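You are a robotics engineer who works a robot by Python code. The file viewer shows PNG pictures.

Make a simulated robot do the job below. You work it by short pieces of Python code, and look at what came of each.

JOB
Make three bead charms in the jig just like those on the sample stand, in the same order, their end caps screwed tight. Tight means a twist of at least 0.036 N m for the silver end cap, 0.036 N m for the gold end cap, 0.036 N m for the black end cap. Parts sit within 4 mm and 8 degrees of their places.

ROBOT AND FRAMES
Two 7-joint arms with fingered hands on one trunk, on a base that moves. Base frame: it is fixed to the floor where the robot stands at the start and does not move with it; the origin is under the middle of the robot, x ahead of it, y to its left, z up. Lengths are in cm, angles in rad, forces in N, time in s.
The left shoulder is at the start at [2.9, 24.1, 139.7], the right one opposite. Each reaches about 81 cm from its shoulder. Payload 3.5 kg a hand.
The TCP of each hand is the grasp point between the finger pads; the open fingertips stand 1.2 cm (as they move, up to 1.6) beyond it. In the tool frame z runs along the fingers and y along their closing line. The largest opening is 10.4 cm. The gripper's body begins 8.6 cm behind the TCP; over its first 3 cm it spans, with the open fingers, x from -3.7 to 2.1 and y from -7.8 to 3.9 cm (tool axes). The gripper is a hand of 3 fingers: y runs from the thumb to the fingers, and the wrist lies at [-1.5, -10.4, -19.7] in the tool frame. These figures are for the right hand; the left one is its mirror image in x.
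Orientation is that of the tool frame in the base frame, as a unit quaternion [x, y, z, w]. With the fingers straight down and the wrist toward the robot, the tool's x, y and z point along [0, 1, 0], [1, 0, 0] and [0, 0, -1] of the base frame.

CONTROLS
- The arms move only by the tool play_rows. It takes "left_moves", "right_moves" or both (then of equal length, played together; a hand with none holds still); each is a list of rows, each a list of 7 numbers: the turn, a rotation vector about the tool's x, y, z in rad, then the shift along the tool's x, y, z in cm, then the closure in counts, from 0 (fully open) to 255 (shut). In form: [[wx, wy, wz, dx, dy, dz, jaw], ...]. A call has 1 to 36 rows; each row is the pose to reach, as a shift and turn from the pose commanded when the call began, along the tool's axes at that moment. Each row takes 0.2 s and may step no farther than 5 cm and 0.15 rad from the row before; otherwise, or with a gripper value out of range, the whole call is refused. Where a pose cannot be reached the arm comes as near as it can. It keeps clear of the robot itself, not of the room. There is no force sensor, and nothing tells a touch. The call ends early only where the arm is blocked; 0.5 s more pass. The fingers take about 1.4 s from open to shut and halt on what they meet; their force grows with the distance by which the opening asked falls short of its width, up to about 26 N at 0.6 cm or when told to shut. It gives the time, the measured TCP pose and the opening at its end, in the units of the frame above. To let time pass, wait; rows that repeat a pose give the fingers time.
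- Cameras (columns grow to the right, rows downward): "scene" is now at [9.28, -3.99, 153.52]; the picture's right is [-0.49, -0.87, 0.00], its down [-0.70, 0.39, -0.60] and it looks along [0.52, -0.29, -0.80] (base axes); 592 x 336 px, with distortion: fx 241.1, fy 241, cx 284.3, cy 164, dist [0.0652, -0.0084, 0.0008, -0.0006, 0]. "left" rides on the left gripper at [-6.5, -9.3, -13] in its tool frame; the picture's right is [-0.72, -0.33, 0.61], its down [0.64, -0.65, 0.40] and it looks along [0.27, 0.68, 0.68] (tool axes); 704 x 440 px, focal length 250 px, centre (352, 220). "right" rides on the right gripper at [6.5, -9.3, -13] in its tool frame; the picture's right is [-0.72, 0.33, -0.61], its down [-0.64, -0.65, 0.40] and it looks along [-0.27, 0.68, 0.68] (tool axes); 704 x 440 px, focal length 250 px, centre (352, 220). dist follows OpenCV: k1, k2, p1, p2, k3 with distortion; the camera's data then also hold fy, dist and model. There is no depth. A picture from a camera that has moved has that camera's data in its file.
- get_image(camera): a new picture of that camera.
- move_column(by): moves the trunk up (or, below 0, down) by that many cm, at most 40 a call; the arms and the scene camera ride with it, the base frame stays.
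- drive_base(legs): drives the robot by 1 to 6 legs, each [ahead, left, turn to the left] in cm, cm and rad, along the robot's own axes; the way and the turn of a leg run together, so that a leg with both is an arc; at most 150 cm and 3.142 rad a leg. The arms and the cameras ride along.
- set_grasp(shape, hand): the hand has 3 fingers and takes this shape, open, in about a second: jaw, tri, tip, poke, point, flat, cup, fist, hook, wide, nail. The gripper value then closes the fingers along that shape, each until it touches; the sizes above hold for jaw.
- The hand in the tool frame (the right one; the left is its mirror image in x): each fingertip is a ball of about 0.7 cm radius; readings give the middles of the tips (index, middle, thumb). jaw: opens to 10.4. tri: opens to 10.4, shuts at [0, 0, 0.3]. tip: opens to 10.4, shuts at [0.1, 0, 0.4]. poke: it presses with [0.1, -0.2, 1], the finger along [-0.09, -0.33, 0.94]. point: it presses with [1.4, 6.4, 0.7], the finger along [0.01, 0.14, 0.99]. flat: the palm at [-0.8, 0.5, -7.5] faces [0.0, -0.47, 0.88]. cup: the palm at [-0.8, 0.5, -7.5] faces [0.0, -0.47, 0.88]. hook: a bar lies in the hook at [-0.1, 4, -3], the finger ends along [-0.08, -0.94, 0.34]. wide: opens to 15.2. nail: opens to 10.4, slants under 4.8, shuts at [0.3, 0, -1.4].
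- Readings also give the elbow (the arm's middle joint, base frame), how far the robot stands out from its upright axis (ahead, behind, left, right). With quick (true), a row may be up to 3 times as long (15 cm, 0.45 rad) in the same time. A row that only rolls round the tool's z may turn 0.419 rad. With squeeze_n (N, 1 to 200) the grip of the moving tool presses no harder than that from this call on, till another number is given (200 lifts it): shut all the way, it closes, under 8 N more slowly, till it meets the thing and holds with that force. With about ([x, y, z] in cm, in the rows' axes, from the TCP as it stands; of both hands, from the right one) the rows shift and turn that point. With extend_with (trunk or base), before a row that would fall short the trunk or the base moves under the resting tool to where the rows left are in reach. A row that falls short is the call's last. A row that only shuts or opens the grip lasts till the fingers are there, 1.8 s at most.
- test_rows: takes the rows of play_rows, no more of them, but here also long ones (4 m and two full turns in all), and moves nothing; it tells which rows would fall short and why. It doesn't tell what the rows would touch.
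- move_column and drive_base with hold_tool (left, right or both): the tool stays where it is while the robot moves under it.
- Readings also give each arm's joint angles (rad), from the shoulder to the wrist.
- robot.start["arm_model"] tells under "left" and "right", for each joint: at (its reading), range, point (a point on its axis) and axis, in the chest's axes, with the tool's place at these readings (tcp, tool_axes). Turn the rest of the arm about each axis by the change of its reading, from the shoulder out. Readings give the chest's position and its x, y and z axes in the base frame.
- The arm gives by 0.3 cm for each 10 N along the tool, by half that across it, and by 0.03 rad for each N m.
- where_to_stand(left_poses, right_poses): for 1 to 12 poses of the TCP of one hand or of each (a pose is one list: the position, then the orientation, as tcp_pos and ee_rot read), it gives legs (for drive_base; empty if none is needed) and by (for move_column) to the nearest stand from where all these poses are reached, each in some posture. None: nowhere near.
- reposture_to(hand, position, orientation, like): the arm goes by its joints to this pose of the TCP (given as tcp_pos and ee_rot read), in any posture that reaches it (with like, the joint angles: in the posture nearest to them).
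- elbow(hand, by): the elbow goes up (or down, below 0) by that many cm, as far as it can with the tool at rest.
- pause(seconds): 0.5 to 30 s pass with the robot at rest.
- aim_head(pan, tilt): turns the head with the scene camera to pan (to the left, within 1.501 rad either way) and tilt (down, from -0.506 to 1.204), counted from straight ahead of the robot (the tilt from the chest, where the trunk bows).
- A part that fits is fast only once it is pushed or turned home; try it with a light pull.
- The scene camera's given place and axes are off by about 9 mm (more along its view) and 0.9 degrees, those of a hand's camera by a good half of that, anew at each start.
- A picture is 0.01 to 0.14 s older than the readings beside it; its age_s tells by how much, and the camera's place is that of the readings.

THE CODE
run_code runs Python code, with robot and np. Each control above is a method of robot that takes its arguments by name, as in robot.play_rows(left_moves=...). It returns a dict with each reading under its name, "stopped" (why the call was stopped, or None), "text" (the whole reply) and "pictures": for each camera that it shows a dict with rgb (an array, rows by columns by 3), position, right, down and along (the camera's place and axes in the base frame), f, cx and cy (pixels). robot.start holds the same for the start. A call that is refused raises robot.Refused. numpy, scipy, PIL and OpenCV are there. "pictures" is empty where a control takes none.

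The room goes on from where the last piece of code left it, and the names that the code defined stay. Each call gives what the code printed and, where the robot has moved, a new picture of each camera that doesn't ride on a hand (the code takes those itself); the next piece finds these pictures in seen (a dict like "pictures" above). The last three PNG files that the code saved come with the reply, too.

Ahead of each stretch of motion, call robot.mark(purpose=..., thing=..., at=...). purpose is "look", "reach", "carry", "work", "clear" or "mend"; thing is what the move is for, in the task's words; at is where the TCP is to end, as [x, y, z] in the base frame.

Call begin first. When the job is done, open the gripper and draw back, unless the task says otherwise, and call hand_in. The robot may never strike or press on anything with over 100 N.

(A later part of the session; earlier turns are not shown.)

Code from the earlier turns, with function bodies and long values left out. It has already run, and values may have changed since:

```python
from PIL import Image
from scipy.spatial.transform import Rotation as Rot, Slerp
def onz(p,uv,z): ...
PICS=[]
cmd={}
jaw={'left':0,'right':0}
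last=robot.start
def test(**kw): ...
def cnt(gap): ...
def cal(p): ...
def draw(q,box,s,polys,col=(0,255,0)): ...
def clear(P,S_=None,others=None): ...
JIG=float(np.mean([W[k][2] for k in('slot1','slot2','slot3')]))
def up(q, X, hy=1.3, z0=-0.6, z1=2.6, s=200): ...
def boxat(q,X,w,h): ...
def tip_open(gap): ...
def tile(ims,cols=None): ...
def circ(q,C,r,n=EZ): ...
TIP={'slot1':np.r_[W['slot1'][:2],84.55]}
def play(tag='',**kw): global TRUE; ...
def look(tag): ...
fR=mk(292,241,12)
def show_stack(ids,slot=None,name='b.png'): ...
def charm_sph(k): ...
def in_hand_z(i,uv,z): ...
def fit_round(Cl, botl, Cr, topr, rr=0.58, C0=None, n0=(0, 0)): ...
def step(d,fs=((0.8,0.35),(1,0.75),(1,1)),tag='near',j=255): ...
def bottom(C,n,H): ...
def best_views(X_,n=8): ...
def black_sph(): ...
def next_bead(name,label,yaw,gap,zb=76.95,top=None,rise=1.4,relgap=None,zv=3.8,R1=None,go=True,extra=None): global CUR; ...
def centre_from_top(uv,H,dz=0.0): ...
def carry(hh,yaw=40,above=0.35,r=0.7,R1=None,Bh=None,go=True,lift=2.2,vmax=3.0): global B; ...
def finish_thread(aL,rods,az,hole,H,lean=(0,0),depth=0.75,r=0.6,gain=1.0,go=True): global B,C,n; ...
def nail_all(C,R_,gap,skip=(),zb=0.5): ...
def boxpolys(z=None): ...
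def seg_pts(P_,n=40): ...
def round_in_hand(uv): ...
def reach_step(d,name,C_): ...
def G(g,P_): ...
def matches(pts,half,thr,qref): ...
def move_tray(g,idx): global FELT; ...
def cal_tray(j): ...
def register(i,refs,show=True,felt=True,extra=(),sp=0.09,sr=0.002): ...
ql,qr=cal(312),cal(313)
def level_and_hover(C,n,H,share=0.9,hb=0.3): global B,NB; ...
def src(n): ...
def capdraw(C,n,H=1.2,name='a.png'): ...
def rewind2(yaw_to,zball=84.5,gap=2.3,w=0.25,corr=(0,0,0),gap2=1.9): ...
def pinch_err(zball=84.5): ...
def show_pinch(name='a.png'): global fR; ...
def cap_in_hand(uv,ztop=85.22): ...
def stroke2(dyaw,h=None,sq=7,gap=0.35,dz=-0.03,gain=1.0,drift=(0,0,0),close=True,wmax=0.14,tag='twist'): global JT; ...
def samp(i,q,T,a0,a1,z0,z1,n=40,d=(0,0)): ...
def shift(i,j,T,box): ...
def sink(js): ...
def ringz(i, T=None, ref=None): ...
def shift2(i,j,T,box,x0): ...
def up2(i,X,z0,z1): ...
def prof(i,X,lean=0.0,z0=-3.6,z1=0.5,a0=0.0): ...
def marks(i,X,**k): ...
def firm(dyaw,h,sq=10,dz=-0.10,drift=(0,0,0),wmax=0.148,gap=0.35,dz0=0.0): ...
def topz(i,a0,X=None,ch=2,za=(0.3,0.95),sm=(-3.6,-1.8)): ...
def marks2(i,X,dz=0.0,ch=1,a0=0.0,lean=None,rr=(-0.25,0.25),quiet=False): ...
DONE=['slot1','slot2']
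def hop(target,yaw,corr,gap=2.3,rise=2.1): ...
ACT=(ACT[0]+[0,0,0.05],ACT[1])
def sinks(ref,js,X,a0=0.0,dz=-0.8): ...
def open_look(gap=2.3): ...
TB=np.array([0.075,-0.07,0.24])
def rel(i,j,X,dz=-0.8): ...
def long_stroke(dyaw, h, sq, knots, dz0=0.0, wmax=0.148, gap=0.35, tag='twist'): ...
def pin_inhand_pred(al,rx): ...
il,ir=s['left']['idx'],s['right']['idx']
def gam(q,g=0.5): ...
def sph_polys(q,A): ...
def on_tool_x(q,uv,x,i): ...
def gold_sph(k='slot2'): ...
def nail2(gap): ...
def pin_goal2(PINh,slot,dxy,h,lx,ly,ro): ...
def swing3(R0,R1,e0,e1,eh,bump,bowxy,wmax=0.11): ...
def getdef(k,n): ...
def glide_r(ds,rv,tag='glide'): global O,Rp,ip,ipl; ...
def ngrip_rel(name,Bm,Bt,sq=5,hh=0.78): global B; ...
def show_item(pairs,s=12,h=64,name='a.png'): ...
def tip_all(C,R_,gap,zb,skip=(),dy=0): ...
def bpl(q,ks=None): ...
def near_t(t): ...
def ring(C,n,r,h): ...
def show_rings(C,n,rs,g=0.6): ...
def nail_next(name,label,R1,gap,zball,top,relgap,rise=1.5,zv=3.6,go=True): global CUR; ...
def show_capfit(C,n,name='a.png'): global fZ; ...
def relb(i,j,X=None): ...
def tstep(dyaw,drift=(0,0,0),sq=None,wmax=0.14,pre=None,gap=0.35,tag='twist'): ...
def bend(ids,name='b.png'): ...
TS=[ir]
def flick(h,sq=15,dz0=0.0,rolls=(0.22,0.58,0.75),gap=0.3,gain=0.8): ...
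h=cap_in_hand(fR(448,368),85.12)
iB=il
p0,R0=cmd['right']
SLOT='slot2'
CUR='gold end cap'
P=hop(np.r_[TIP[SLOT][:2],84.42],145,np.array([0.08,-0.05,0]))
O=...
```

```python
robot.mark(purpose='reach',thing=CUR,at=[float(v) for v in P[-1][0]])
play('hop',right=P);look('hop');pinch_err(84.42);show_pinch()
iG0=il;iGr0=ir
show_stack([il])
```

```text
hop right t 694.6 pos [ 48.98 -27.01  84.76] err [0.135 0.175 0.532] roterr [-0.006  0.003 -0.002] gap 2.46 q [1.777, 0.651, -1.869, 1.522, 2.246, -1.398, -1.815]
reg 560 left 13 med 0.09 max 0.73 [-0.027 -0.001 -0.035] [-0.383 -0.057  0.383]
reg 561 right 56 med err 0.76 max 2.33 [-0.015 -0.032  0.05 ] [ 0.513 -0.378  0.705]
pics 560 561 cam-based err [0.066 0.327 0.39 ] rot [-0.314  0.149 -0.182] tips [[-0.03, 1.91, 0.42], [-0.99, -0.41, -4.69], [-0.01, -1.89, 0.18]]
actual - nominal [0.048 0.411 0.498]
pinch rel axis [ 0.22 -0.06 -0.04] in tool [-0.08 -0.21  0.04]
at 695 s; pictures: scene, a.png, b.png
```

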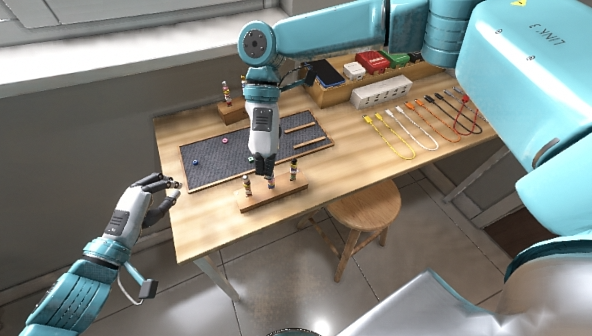

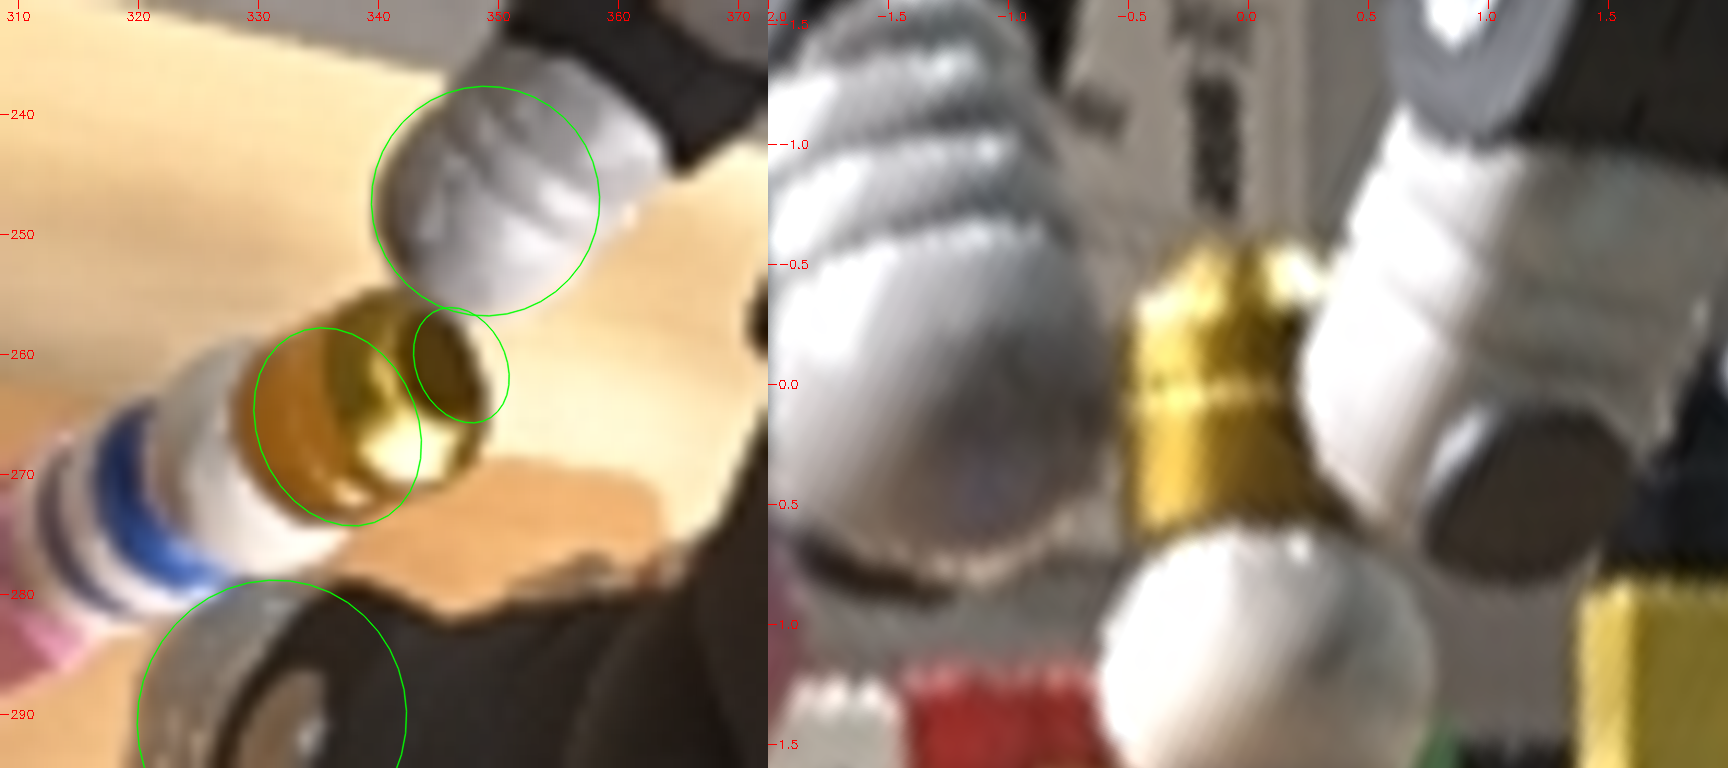

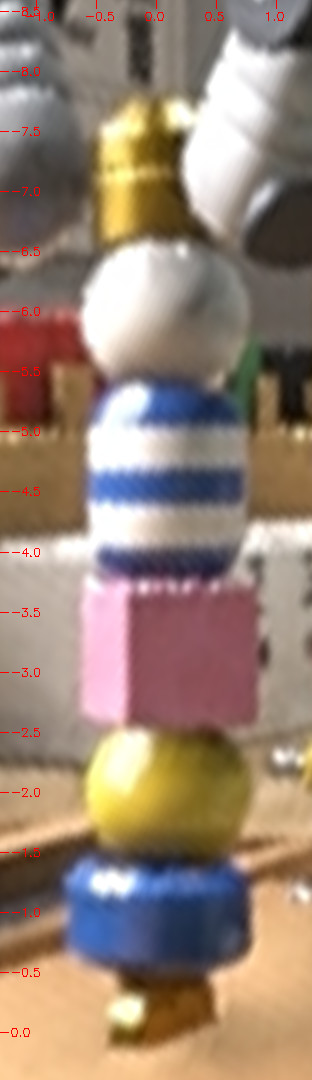

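```python
h=cap_in_hand(fR(441,362),85.10)
print(h-TB)
Image.fromarray(tile([draw(PICS[i],(310,232,372,298),10,[]) for i in (553,555,557,559,561) if i in PICS] if isinstance(PICS,dict) else [draw(PICS[i],(310,232,372,298),6,[]) for i in (553,555,557,559,561)],5)).resize((1900,404)).save('c.png')
```

```text
cap rel TIP [-0.05 -0.05] in hand [0.22 0.16 0.24] want [ 0.075 -0.07   0.24 ]
[0.145 0.228 0.001]
at 695 s; pictures: c.png
```

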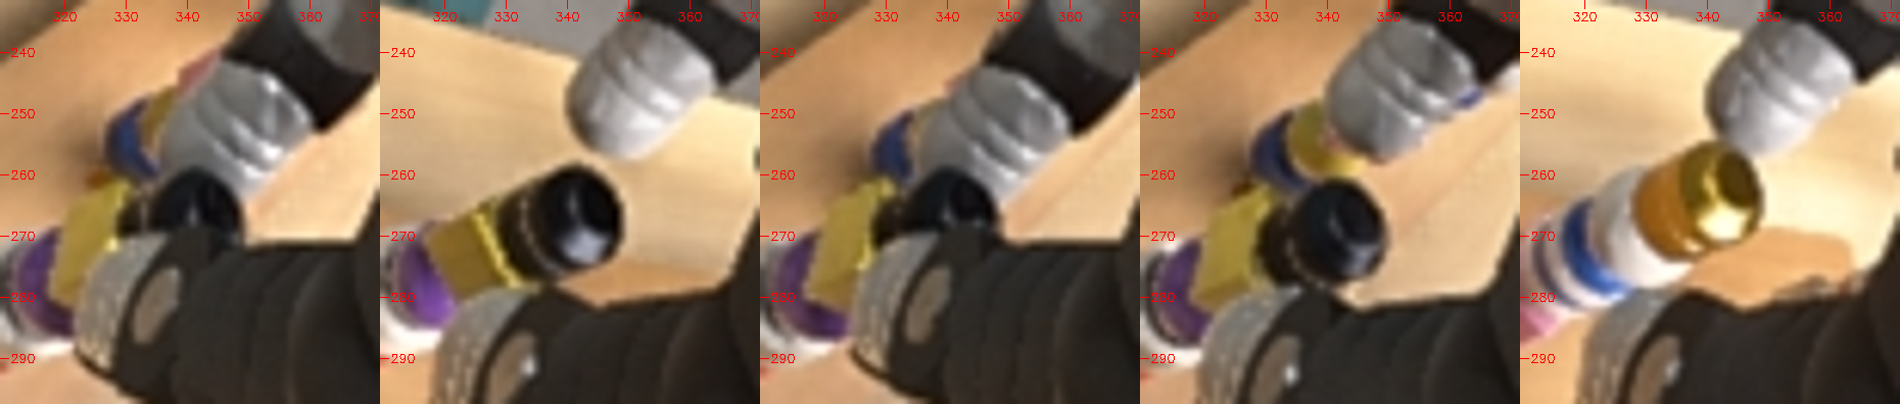

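```python
flick(h,sq=15,dz0=0.0,gain=0.9)
bend([ir-2 if False else 557,ir],'b.png')
show_stack([iG0,il],name='c.png')
```

```text
every row is in reach
right fingertips at the last pose, as now bent (base frame): [[48.3, -25.2, 84.3], [49.7, -27.2, 89.4], [49.1, -28.9, 84.5]]
twist right t 696.9 pos [ 48.6  -26.89  84.71] err [-0.03   0.284  0.49 ] roterr [ 0.003  0.003 -0.   ] gap 0.73 q [1.841, 0.902, -1.951, 1.826, 2.155, -0.899, -1.166]
reg 562 left 13 med 0.13 max 0.79 [ 0.013 -0.011 -0.001] [-0.185 -0.269  0.356]
reg 563 right 72 med err 0.11 max 2.25 [-0.105 -0.117  0.03 ] [ 0.889 -0.654  0.776]
pics 562 563 cam-based err [0.017 0.32  0.524] rot [0.005 0.085 0.064] tips [[0.17, 0.92, 0.39], [-0.79, -0.26, -5.78], [-0.11, -1.23, 0.26]]
actual - nominal [0.026 0.402 0.624]
pinch rel axis [-0.12 -0.04  0.  ] in tool [ 0.12 -0.01 -0.  ]
563 thumb disc, thumb nail, index [[-1.14, 0.51, 0.95], [-1.27, 0.05, 0.83], [-1.85, 0.65, 0.83]]
at 697 s; pictures: scene, a.png, b.png, c.png
```

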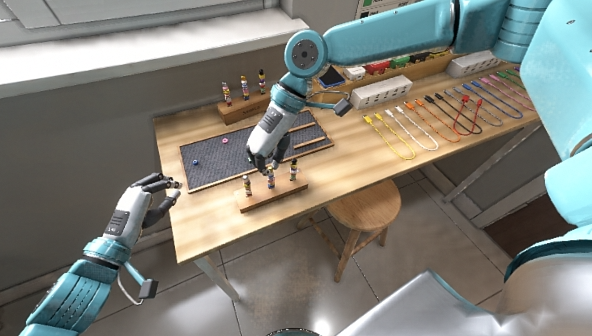

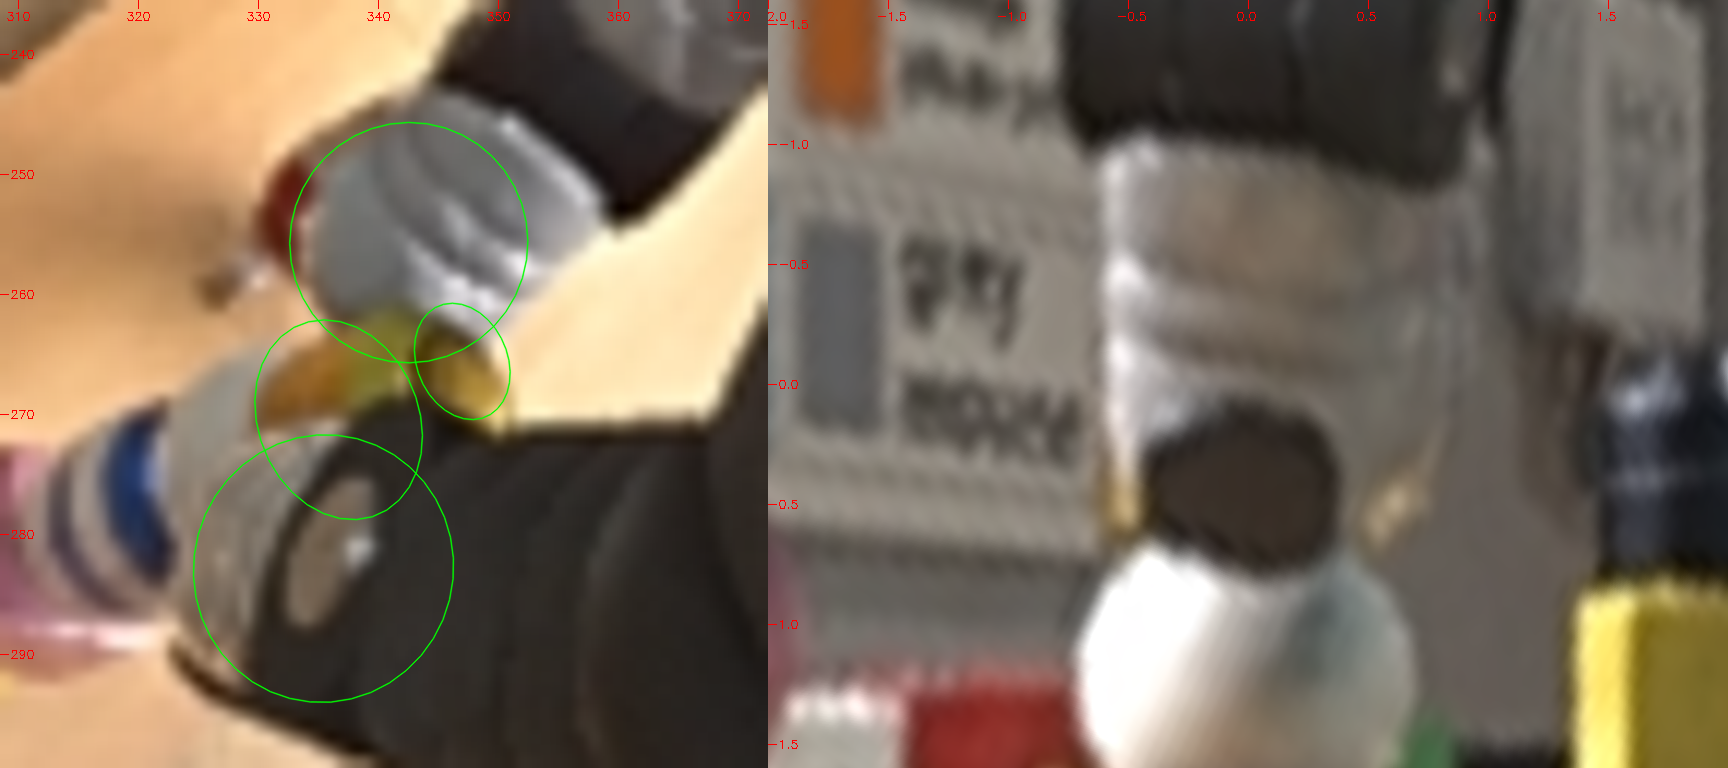

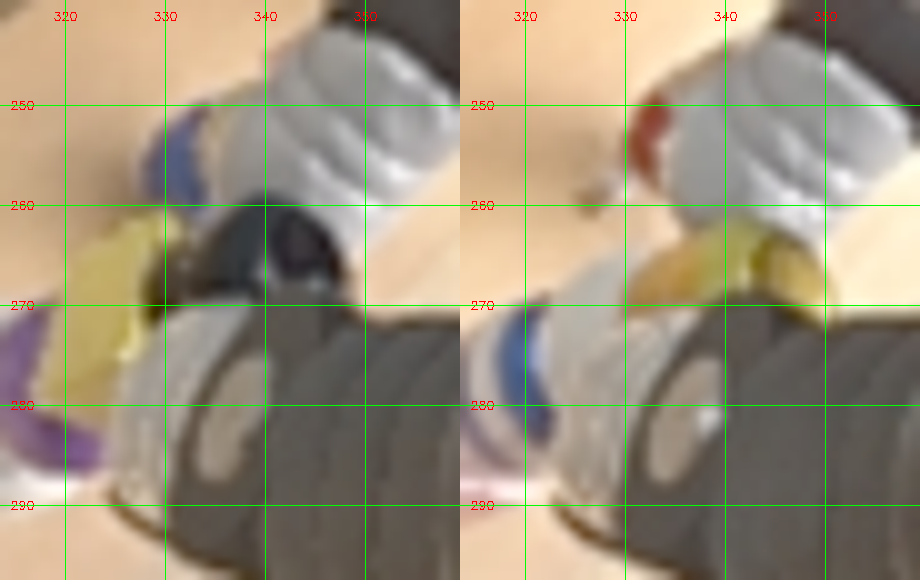

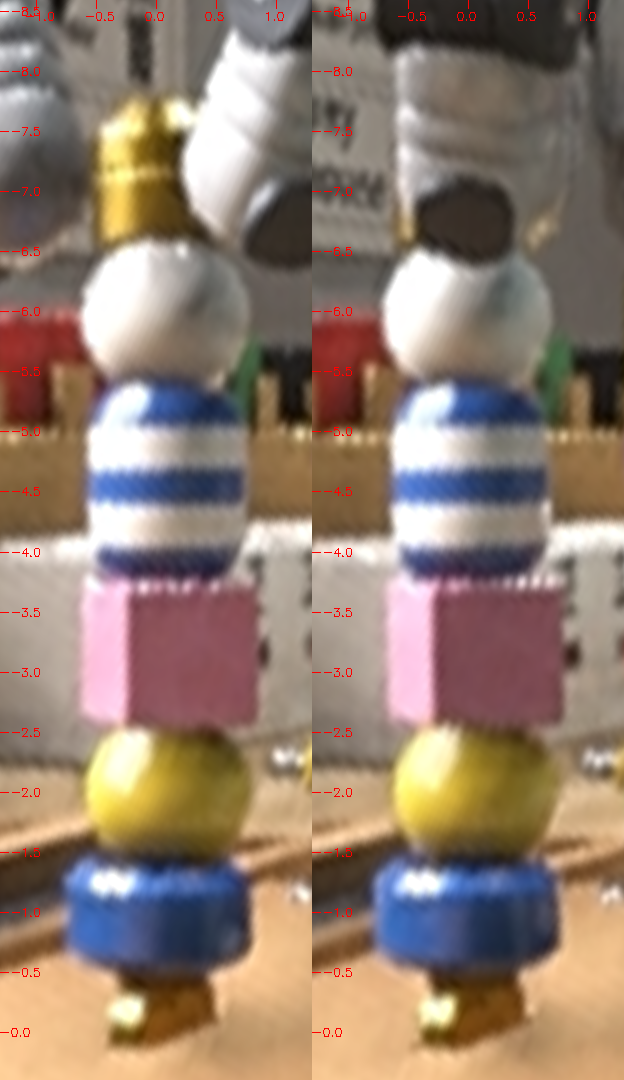

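```python
p0,R0=cmd['right']
robot.mark(purpose='clear',thing=CUR,at=[float(v) for v in p0])
play('release',right=[(p0,R0,cnt(2.3))]);look('open');show_pinch()
show_stack([iG0,il],name='c.png')
SLOT='slot1';CUR='silver end cap'
P=hop(np.r_[TIP[SLOT][:2],84.42],145,np.array([-0.12,0.0,0.02]))
r_=test(right=P)
print(clear(P,S_=tip_open(2.4),others=O))
```

```text
release right t 698.7 pos [ 48.61 -26.93  84.72] err [-0.016  0.246  0.475] roterr [ 0.001 -0.003  0.   ] gap 2.23 q [1.841, 0.902, -1.951, 1.826, 2.155, -0.902, -1.168]
reg 564 left 13 med 0.13 max 0.73 [ 0.001  0.003 -0.008] [-0.215  0.14  -0.338]
reg 565 right 73 med err 0.12 max 6.75 [-0.11  -0.111  0.034] [ 1.012 -0.578  0.473]
pics 564 565 cam-based err [0.023 0.293 0.49 ] rot [-0.019 -0.041  0.106] tips [[0.04, 1.88, 0.4], [-0.93, -0.28, -4.77], [0.0, -1.83, 0.32]]
actual - nominal [0.028 0.373 0.615]
every row is in reach
right fingertips at the last pose, as now bent (base frame): [[47.6, -20.4, 84.2], [50.0, -21.0, 89.4], [50.7, -22.6, 84.3]]
[[ 6.6  7.6  7.9  7.9  7.9  7.8  7.5  7.3  6.5  6.   5.7]
 [16.  16.3 15.8 15.1 14.4 13.9 13.5 13.4 13.2 13.1 13. ]
 [ 0.4  0.7  0.5  0.4  0.9  0.8  0.8  0.7  0.5  0.4  0.4]]
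at 699 s; pictures: scene, a.png, c.png
```

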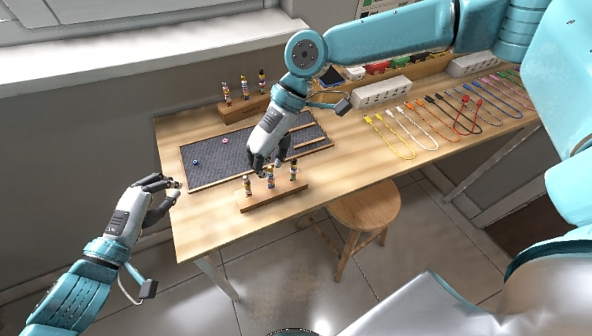

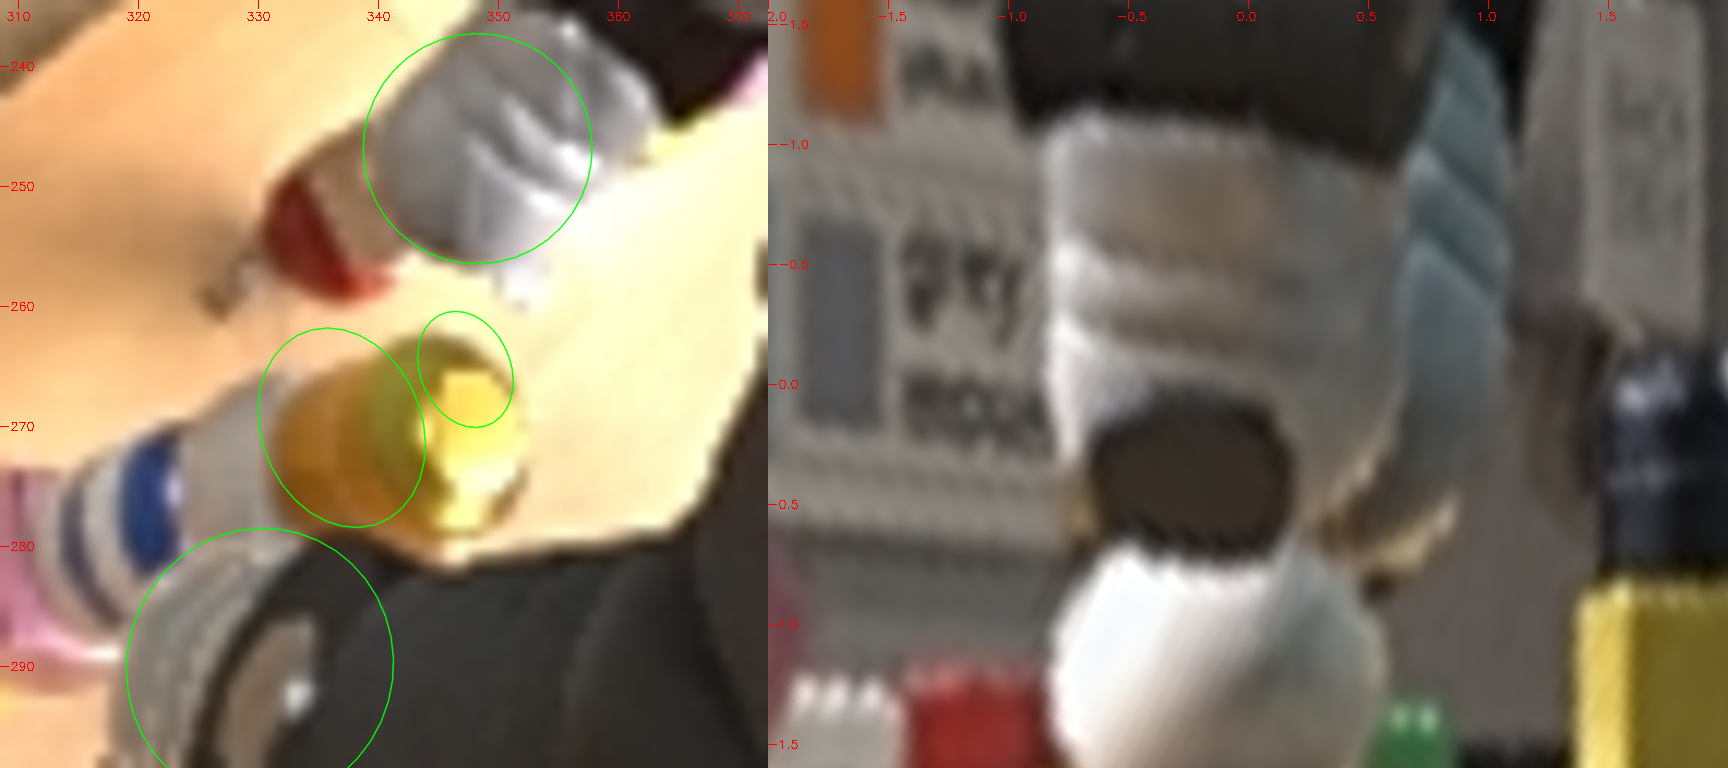

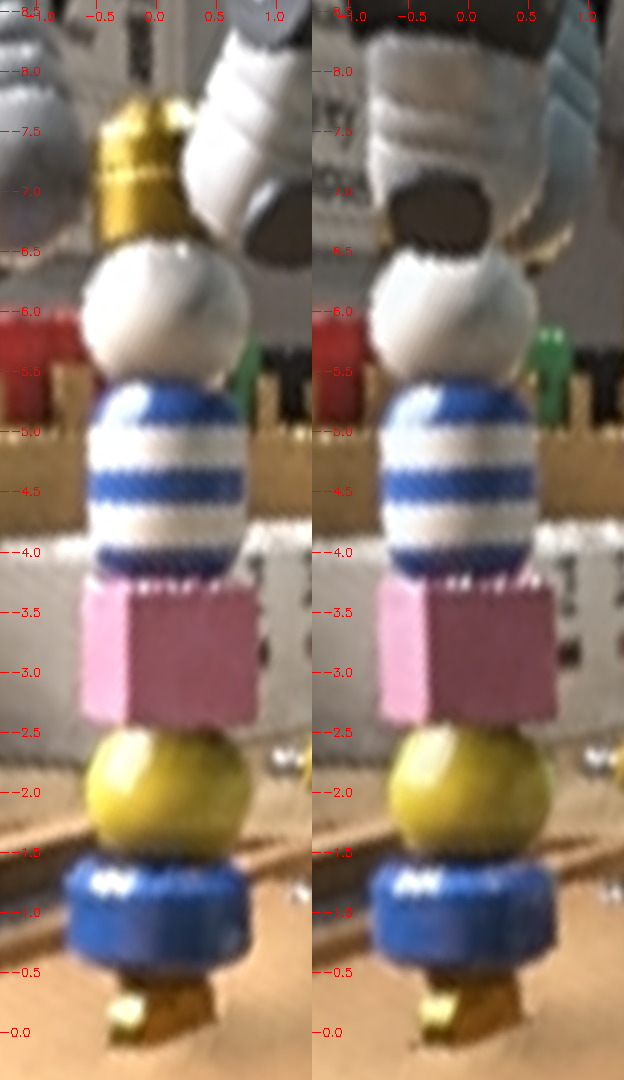

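```python
X=onz(qr,fR(478,420),85.10);print('gold top rel axis',(X-TIP['slot2'])[:2].round(2))
robot.mark(purpose='reach',thing=CUR,at=[float(v) for v in P[-1][0]])
play('hop',right=P);look('hop');pinch_err(84.42);show_pinch()
iS0=il;iSr0=ir
Image.fromarray(tile([up(cal(il),TIP[k]*[1,1,0]+[0,0,JIG],hy=1.3,z0=-0.4,z1=8.6,s=120) for k in('slot1','slot2','slot3')])).save('c.png')
```

```text
gold top rel axis [ 0.27 -0.08]
hop right t 701.3 pos [ 49.21 -21.47  84.45] err [0.169 0.233 0.262] roterr [ 0.001  0.003 -0.001] gap 2.23 q [1.752, 0.515, -1.845, 1.475, 2.253, -1.349, -1.742]
reg 566 left 13 med 0.08 max 0.38 [-0.011 -0.016 -0.026] [-0.373 -0.03   0.071]
reg 567 right 39 med err 0.58 max 2.25 [-0.009 -0.14  -0.073] [-0.071 -0.68   1.101]
pics 566 567 cam-based err [0.066 0.333 0.274] rot [-0.069  0.113 -0.149] tips [[0.04, 1.88, 0.4], [-0.9, -0.4, -4.67], [0.0, -1.83, 0.32]]
actual - nominal [0.072 0.407 0.397]
pinch rel axis [-0.08  0.03 -0.2 ] in tool [0.02 0.08 0.2 ]
at 701 s; pictures: scene, a.png, c.png
```

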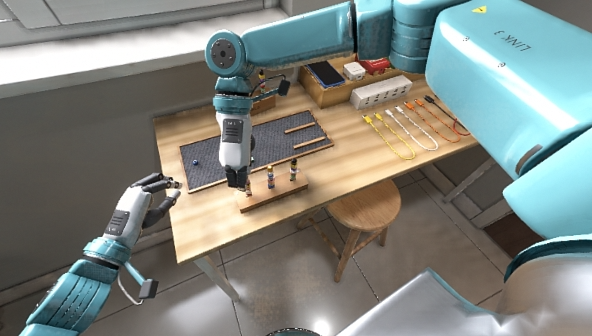

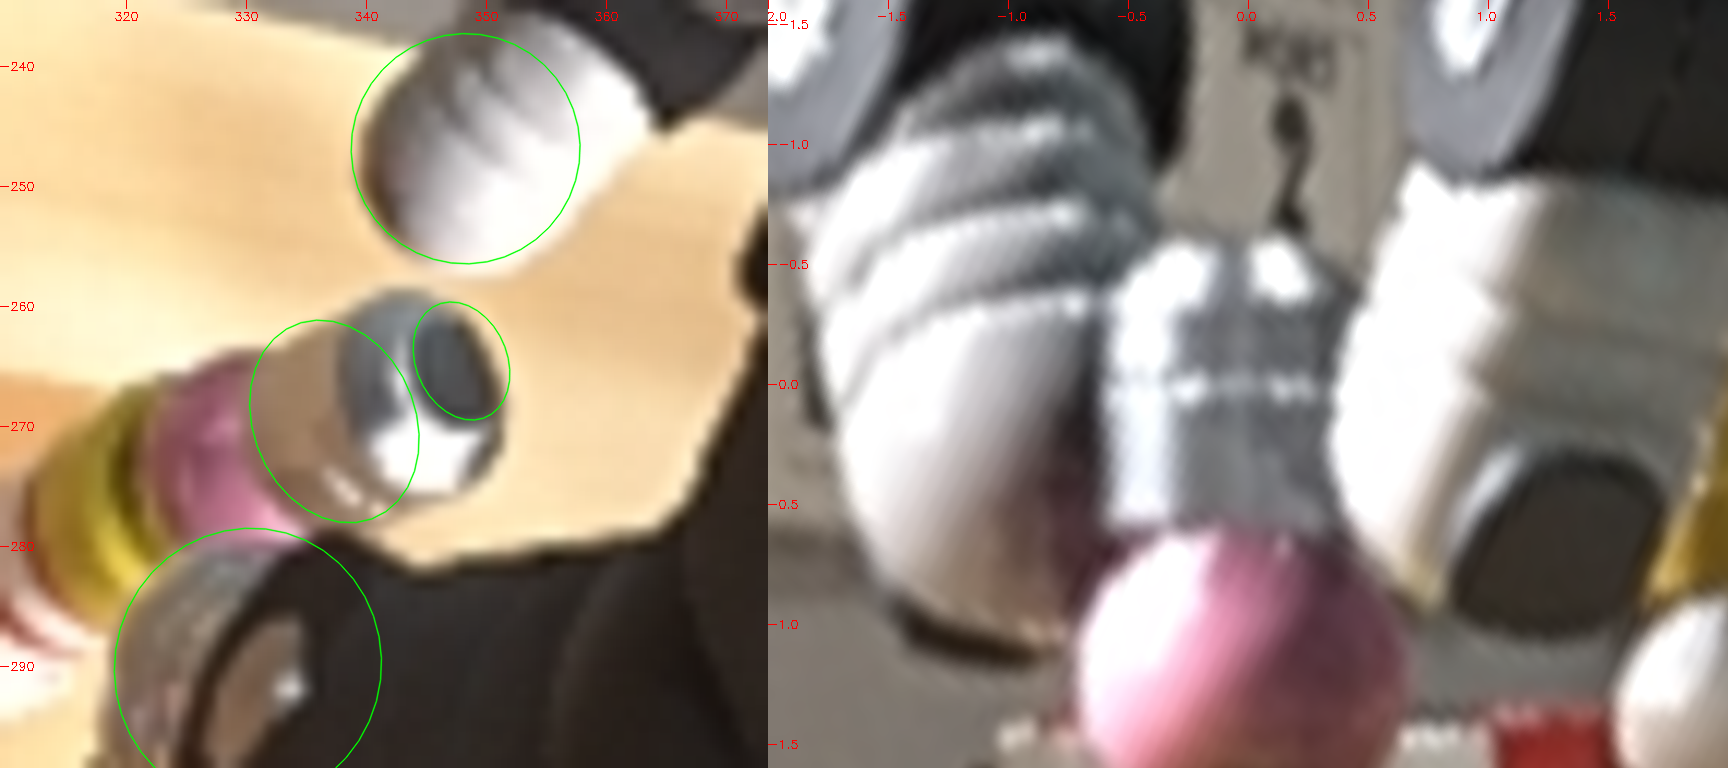

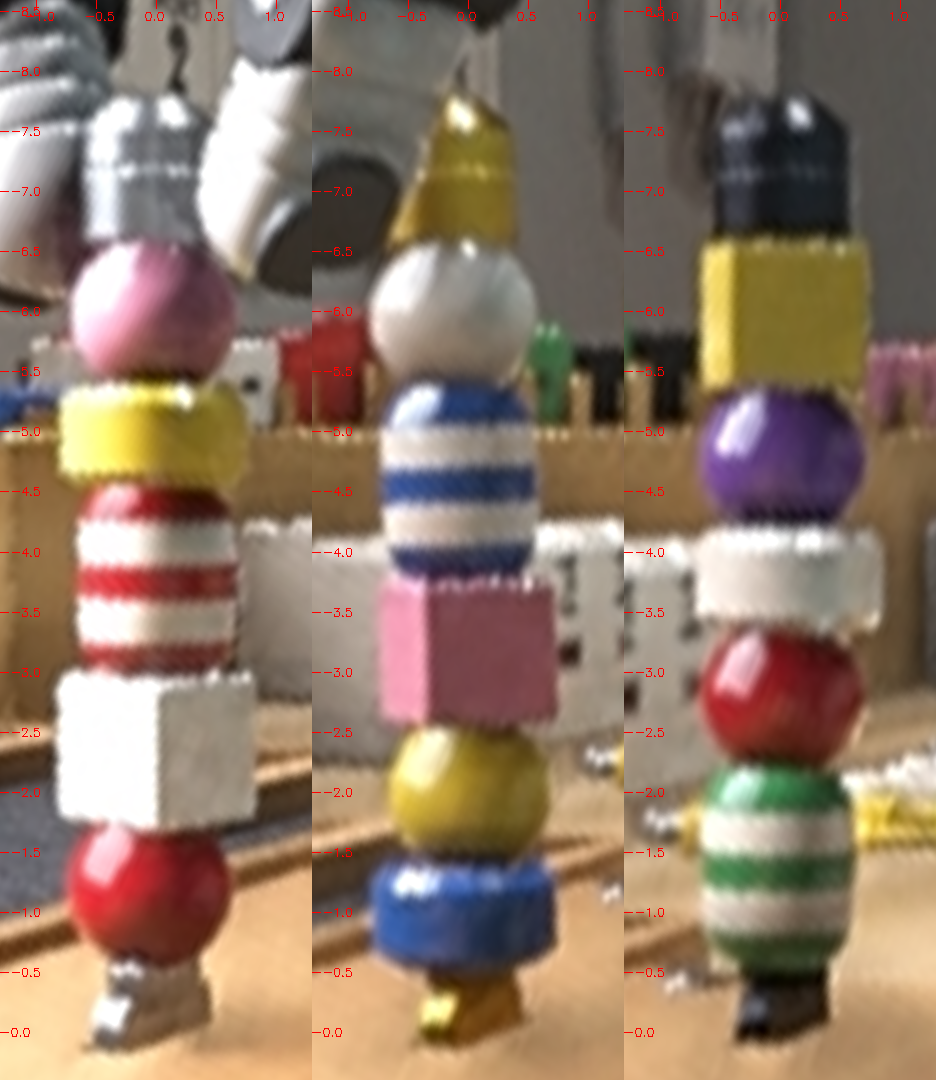

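```python
h=cap_in_hand(fR(455,362),85.12)
print(h-TB)
h2=cap_in_hand(fR(455,362),85.20)
# fingertip heights from left view for the record
print(ACT[0], cmd['right'][0])
```

```text
cap rel TIP [-0.02  0.03] in hand [ 0.04 -0.12  0.24] want [ 0.075 -0.07   0.24 ]
[-0.03  -0.046 -0.   ]
cap rel TIP [ 0.   -0.03] in hand [ 0.08 -0.17  0.24] want [ 0.075 -0.07   0.24 ]
[ 49.107 -21.37   84.462] [ 49.049 -21.696  84.144]
at 701 s; pictures: none, as the robot has not moved
```

```python
flick(h,sq=15,dz0=0.24,gain=0.8)
bend([557,ir],'b.png')
show_stack([iS0,il],name='c.png')
```

```text
every row is in reach
right fingertips at the last pose, as now bent (base frame): [[48.8, -19.7, 84.5], [50.2, -21.8, 89.6], [49.6, -23.4, 84.6]]
twist right t 703.4 pos [ 49.29 -21.6   84.84] err [0.196 0.098 0.456] roterr [-0.    -0.006 -0.001] gap 0.6 q [1.847, 0.752, -1.953, 1.805, 2.133, -0.819, -1.047]
reg 568 left 13 med 0.1 max 1.03 [-0.028 -0.008 -0.031] [-0.42  -0.027  0.402]
reg 569 right 63 med err 0.17 max 2.89 [-0.112 -0.156 -0.065] [-1.608  0.009  1.331]
pics 568 569 cam-based err [0.123 0.3   0.487] rot [-0.078 -0.166 -0.077] tips [[0.14, 0.78, 0.41], [-0.97, -0.34, -5.74], [-0.14, -1.3, 0.3]]
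actual - nominal [0.137 0.382 0.566]
pinch rel axis [-0.04  0.02  0.13] in tool [ 0.03  0.03 -0.13]
569 thumb disc, thumb nail, index [[-0.15, 2.51, 0.91], [-0.53, -0.14, 0.75], [-1.35, 2.83, 0.95]]
at 703 s; pictures: scene, a.png, b.png, c.png
```

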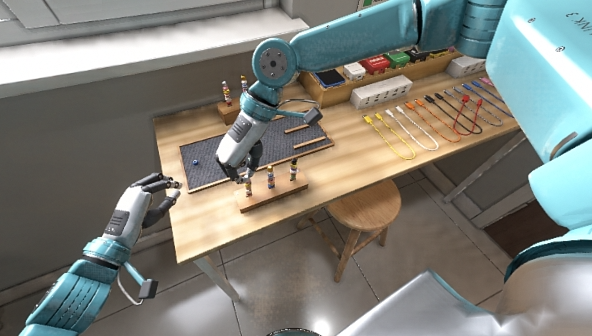

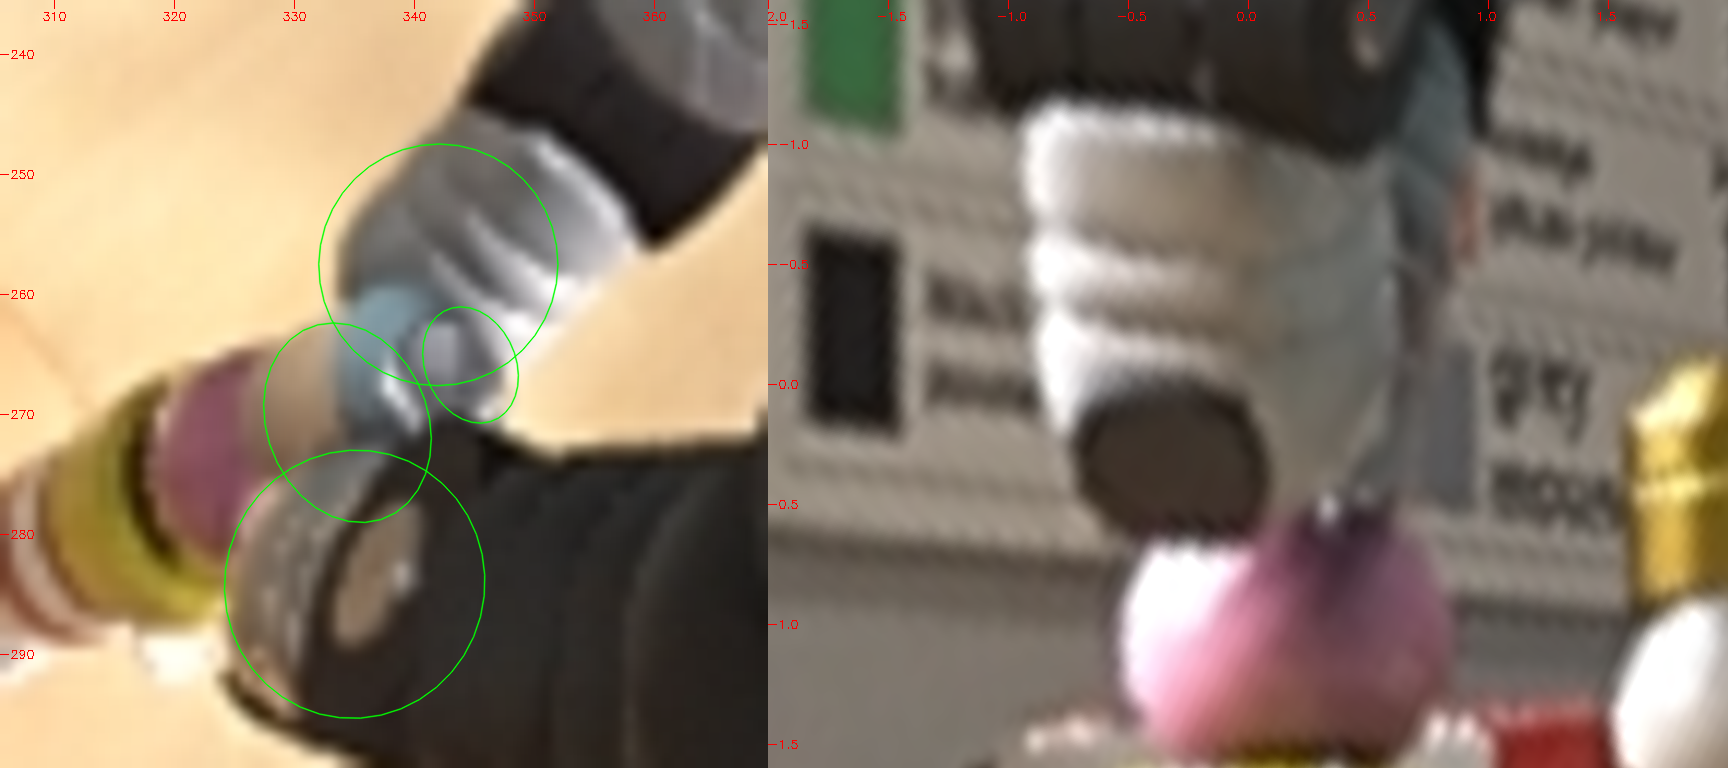

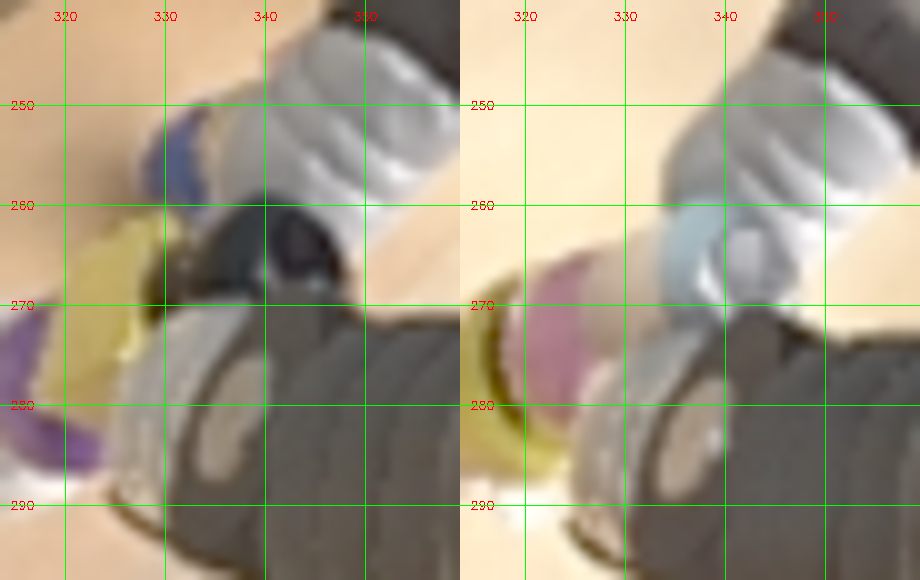

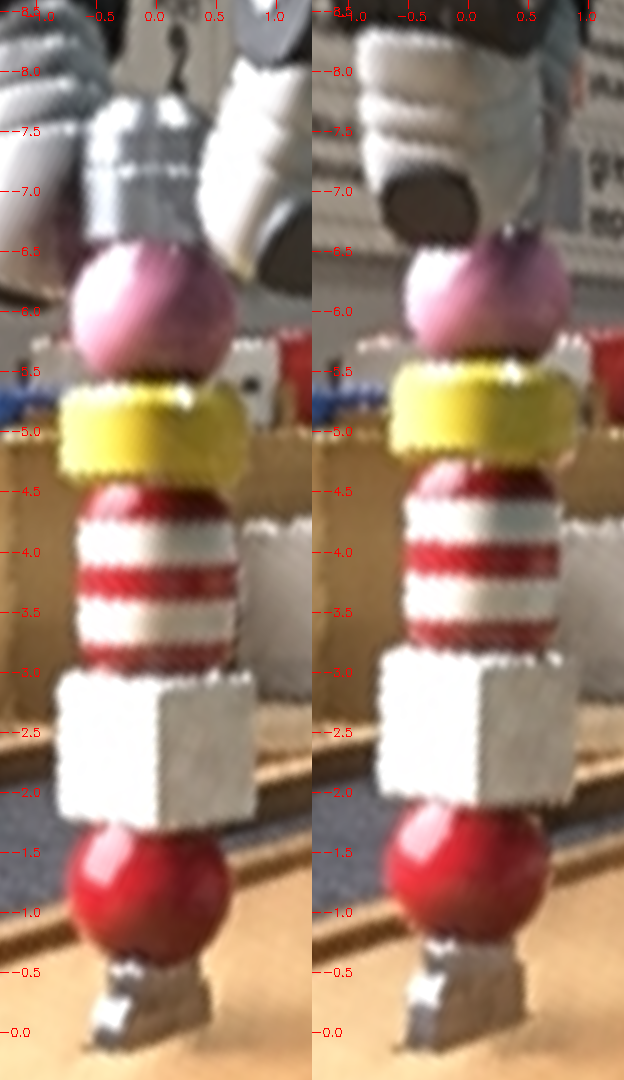

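```python
p0,R0=cmd['right'];p1=p0+[0,0,-0.22]
robot.mark(purpose='clear',thing=CUR,at=[float(v) for v in p1])
play('release',right=[(p1,R0,jaw['right']),(p1,R0,cnt(2.3))]);look('open');pinch_err();show_pinch()
show_stack([iS0,il],name='c.png')
```

```text
release right t 705.2 pos [ 49.31 -21.57  84.64] err [0.203 0.133 0.442] roterr [ 0.001 -0.003  0.002] gap 2.35 q [1.841, 0.75, -1.953, 1.801, 2.131, -0.819, -1.052]
reg 570 left 13 med 0.1 max 0.5 [-0.014 -0.014 -0.028] [-0.494 -0.082  0.339]
reg 571 right 63 med err 0.17 max 2.85 [-0.051 -0.158  0.016] [-0.427 -1.335  0.973]
pics 570 571 cam-based err [0.108 0.298 0.454] rot [ 0.057 -0.083  0.149] tips [[-0.03, 1.87, 0.37], [-0.95, -0.4, -4.89], [-0.04, -1.97, 0.32]]
actual - nominal [0.136 0.374 0.567]
pinch rel axis [-0.04  0.02 -0.09] in tool [0.04 0.02 0.09]
at 705 s; pictures: scene, a.png, c.png
```

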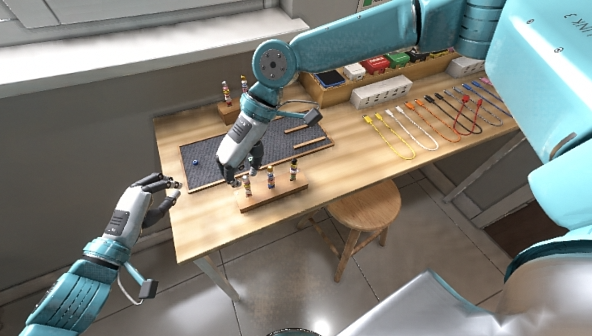

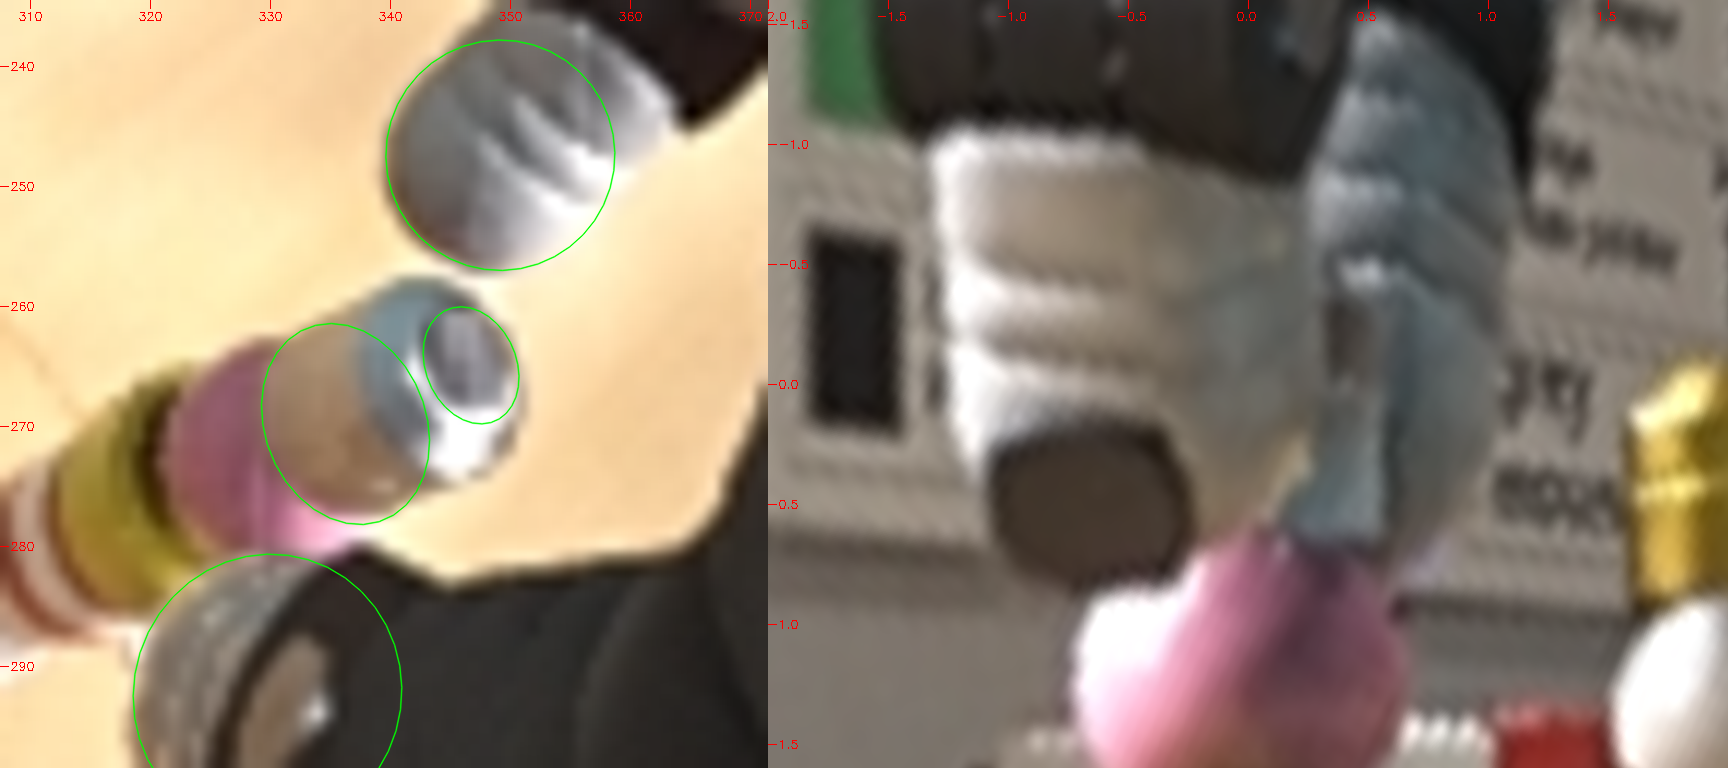

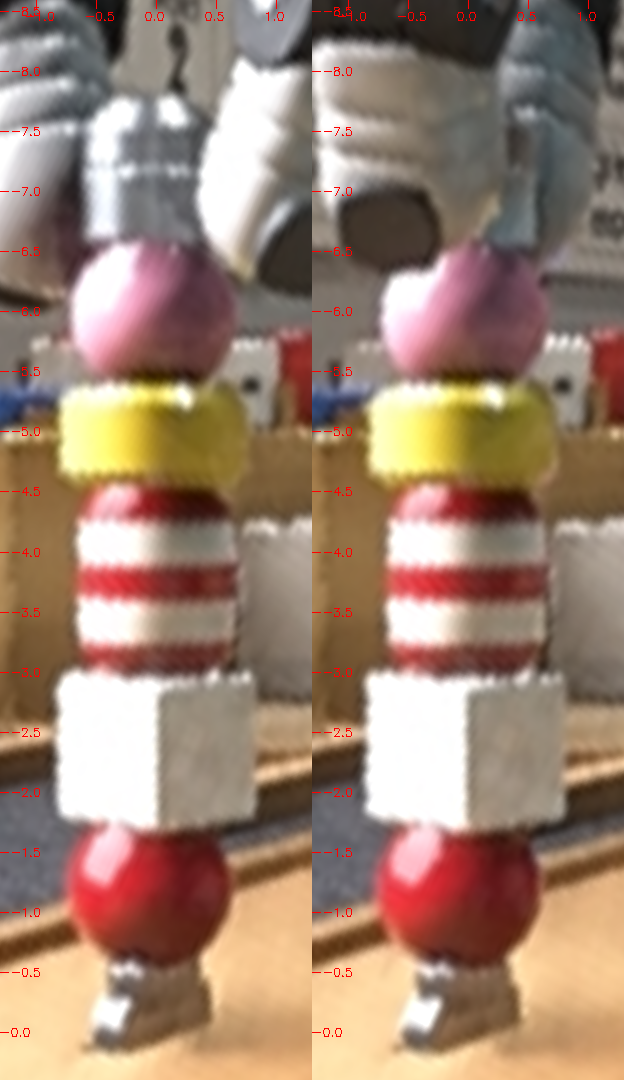

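```python
ims=[]
for k in('slot2','slot3'):
    T=TIP[k];c=T*[1,1,0]+[0,0,82.0];bx=boxat(qr,c,110,110)
    ims.append(draw(qr,bx,7,[circ(qr,T*[1,1,0]+[0,0,85.10],0.30),circ(qr,T+[0,0,-0.6],0.57),circ(qr,T*[1,1,0]+[0,0,JIG],0.45)]));print(k,bx)
Image.fromarray(np.hstack(ims)).save('a.png')
Image.fromarray(tile([up(cal(il),TIP[k]*[1,1,0]+[0,0,JIG],hy=1.3,z0=-0.4,z1=8.6,s=120) for k in('slot1','slot2','slot3')])).save('c.png')
Image.fromarray(PICS[ir]['rgb']).resize((1408,880)).save('b.png')
```

```text
slot2 (210, 277, 320, 387)
slot3 (110, 330, 220, 440)
at 705 s; pictures: a.png, c.png, b.png
```

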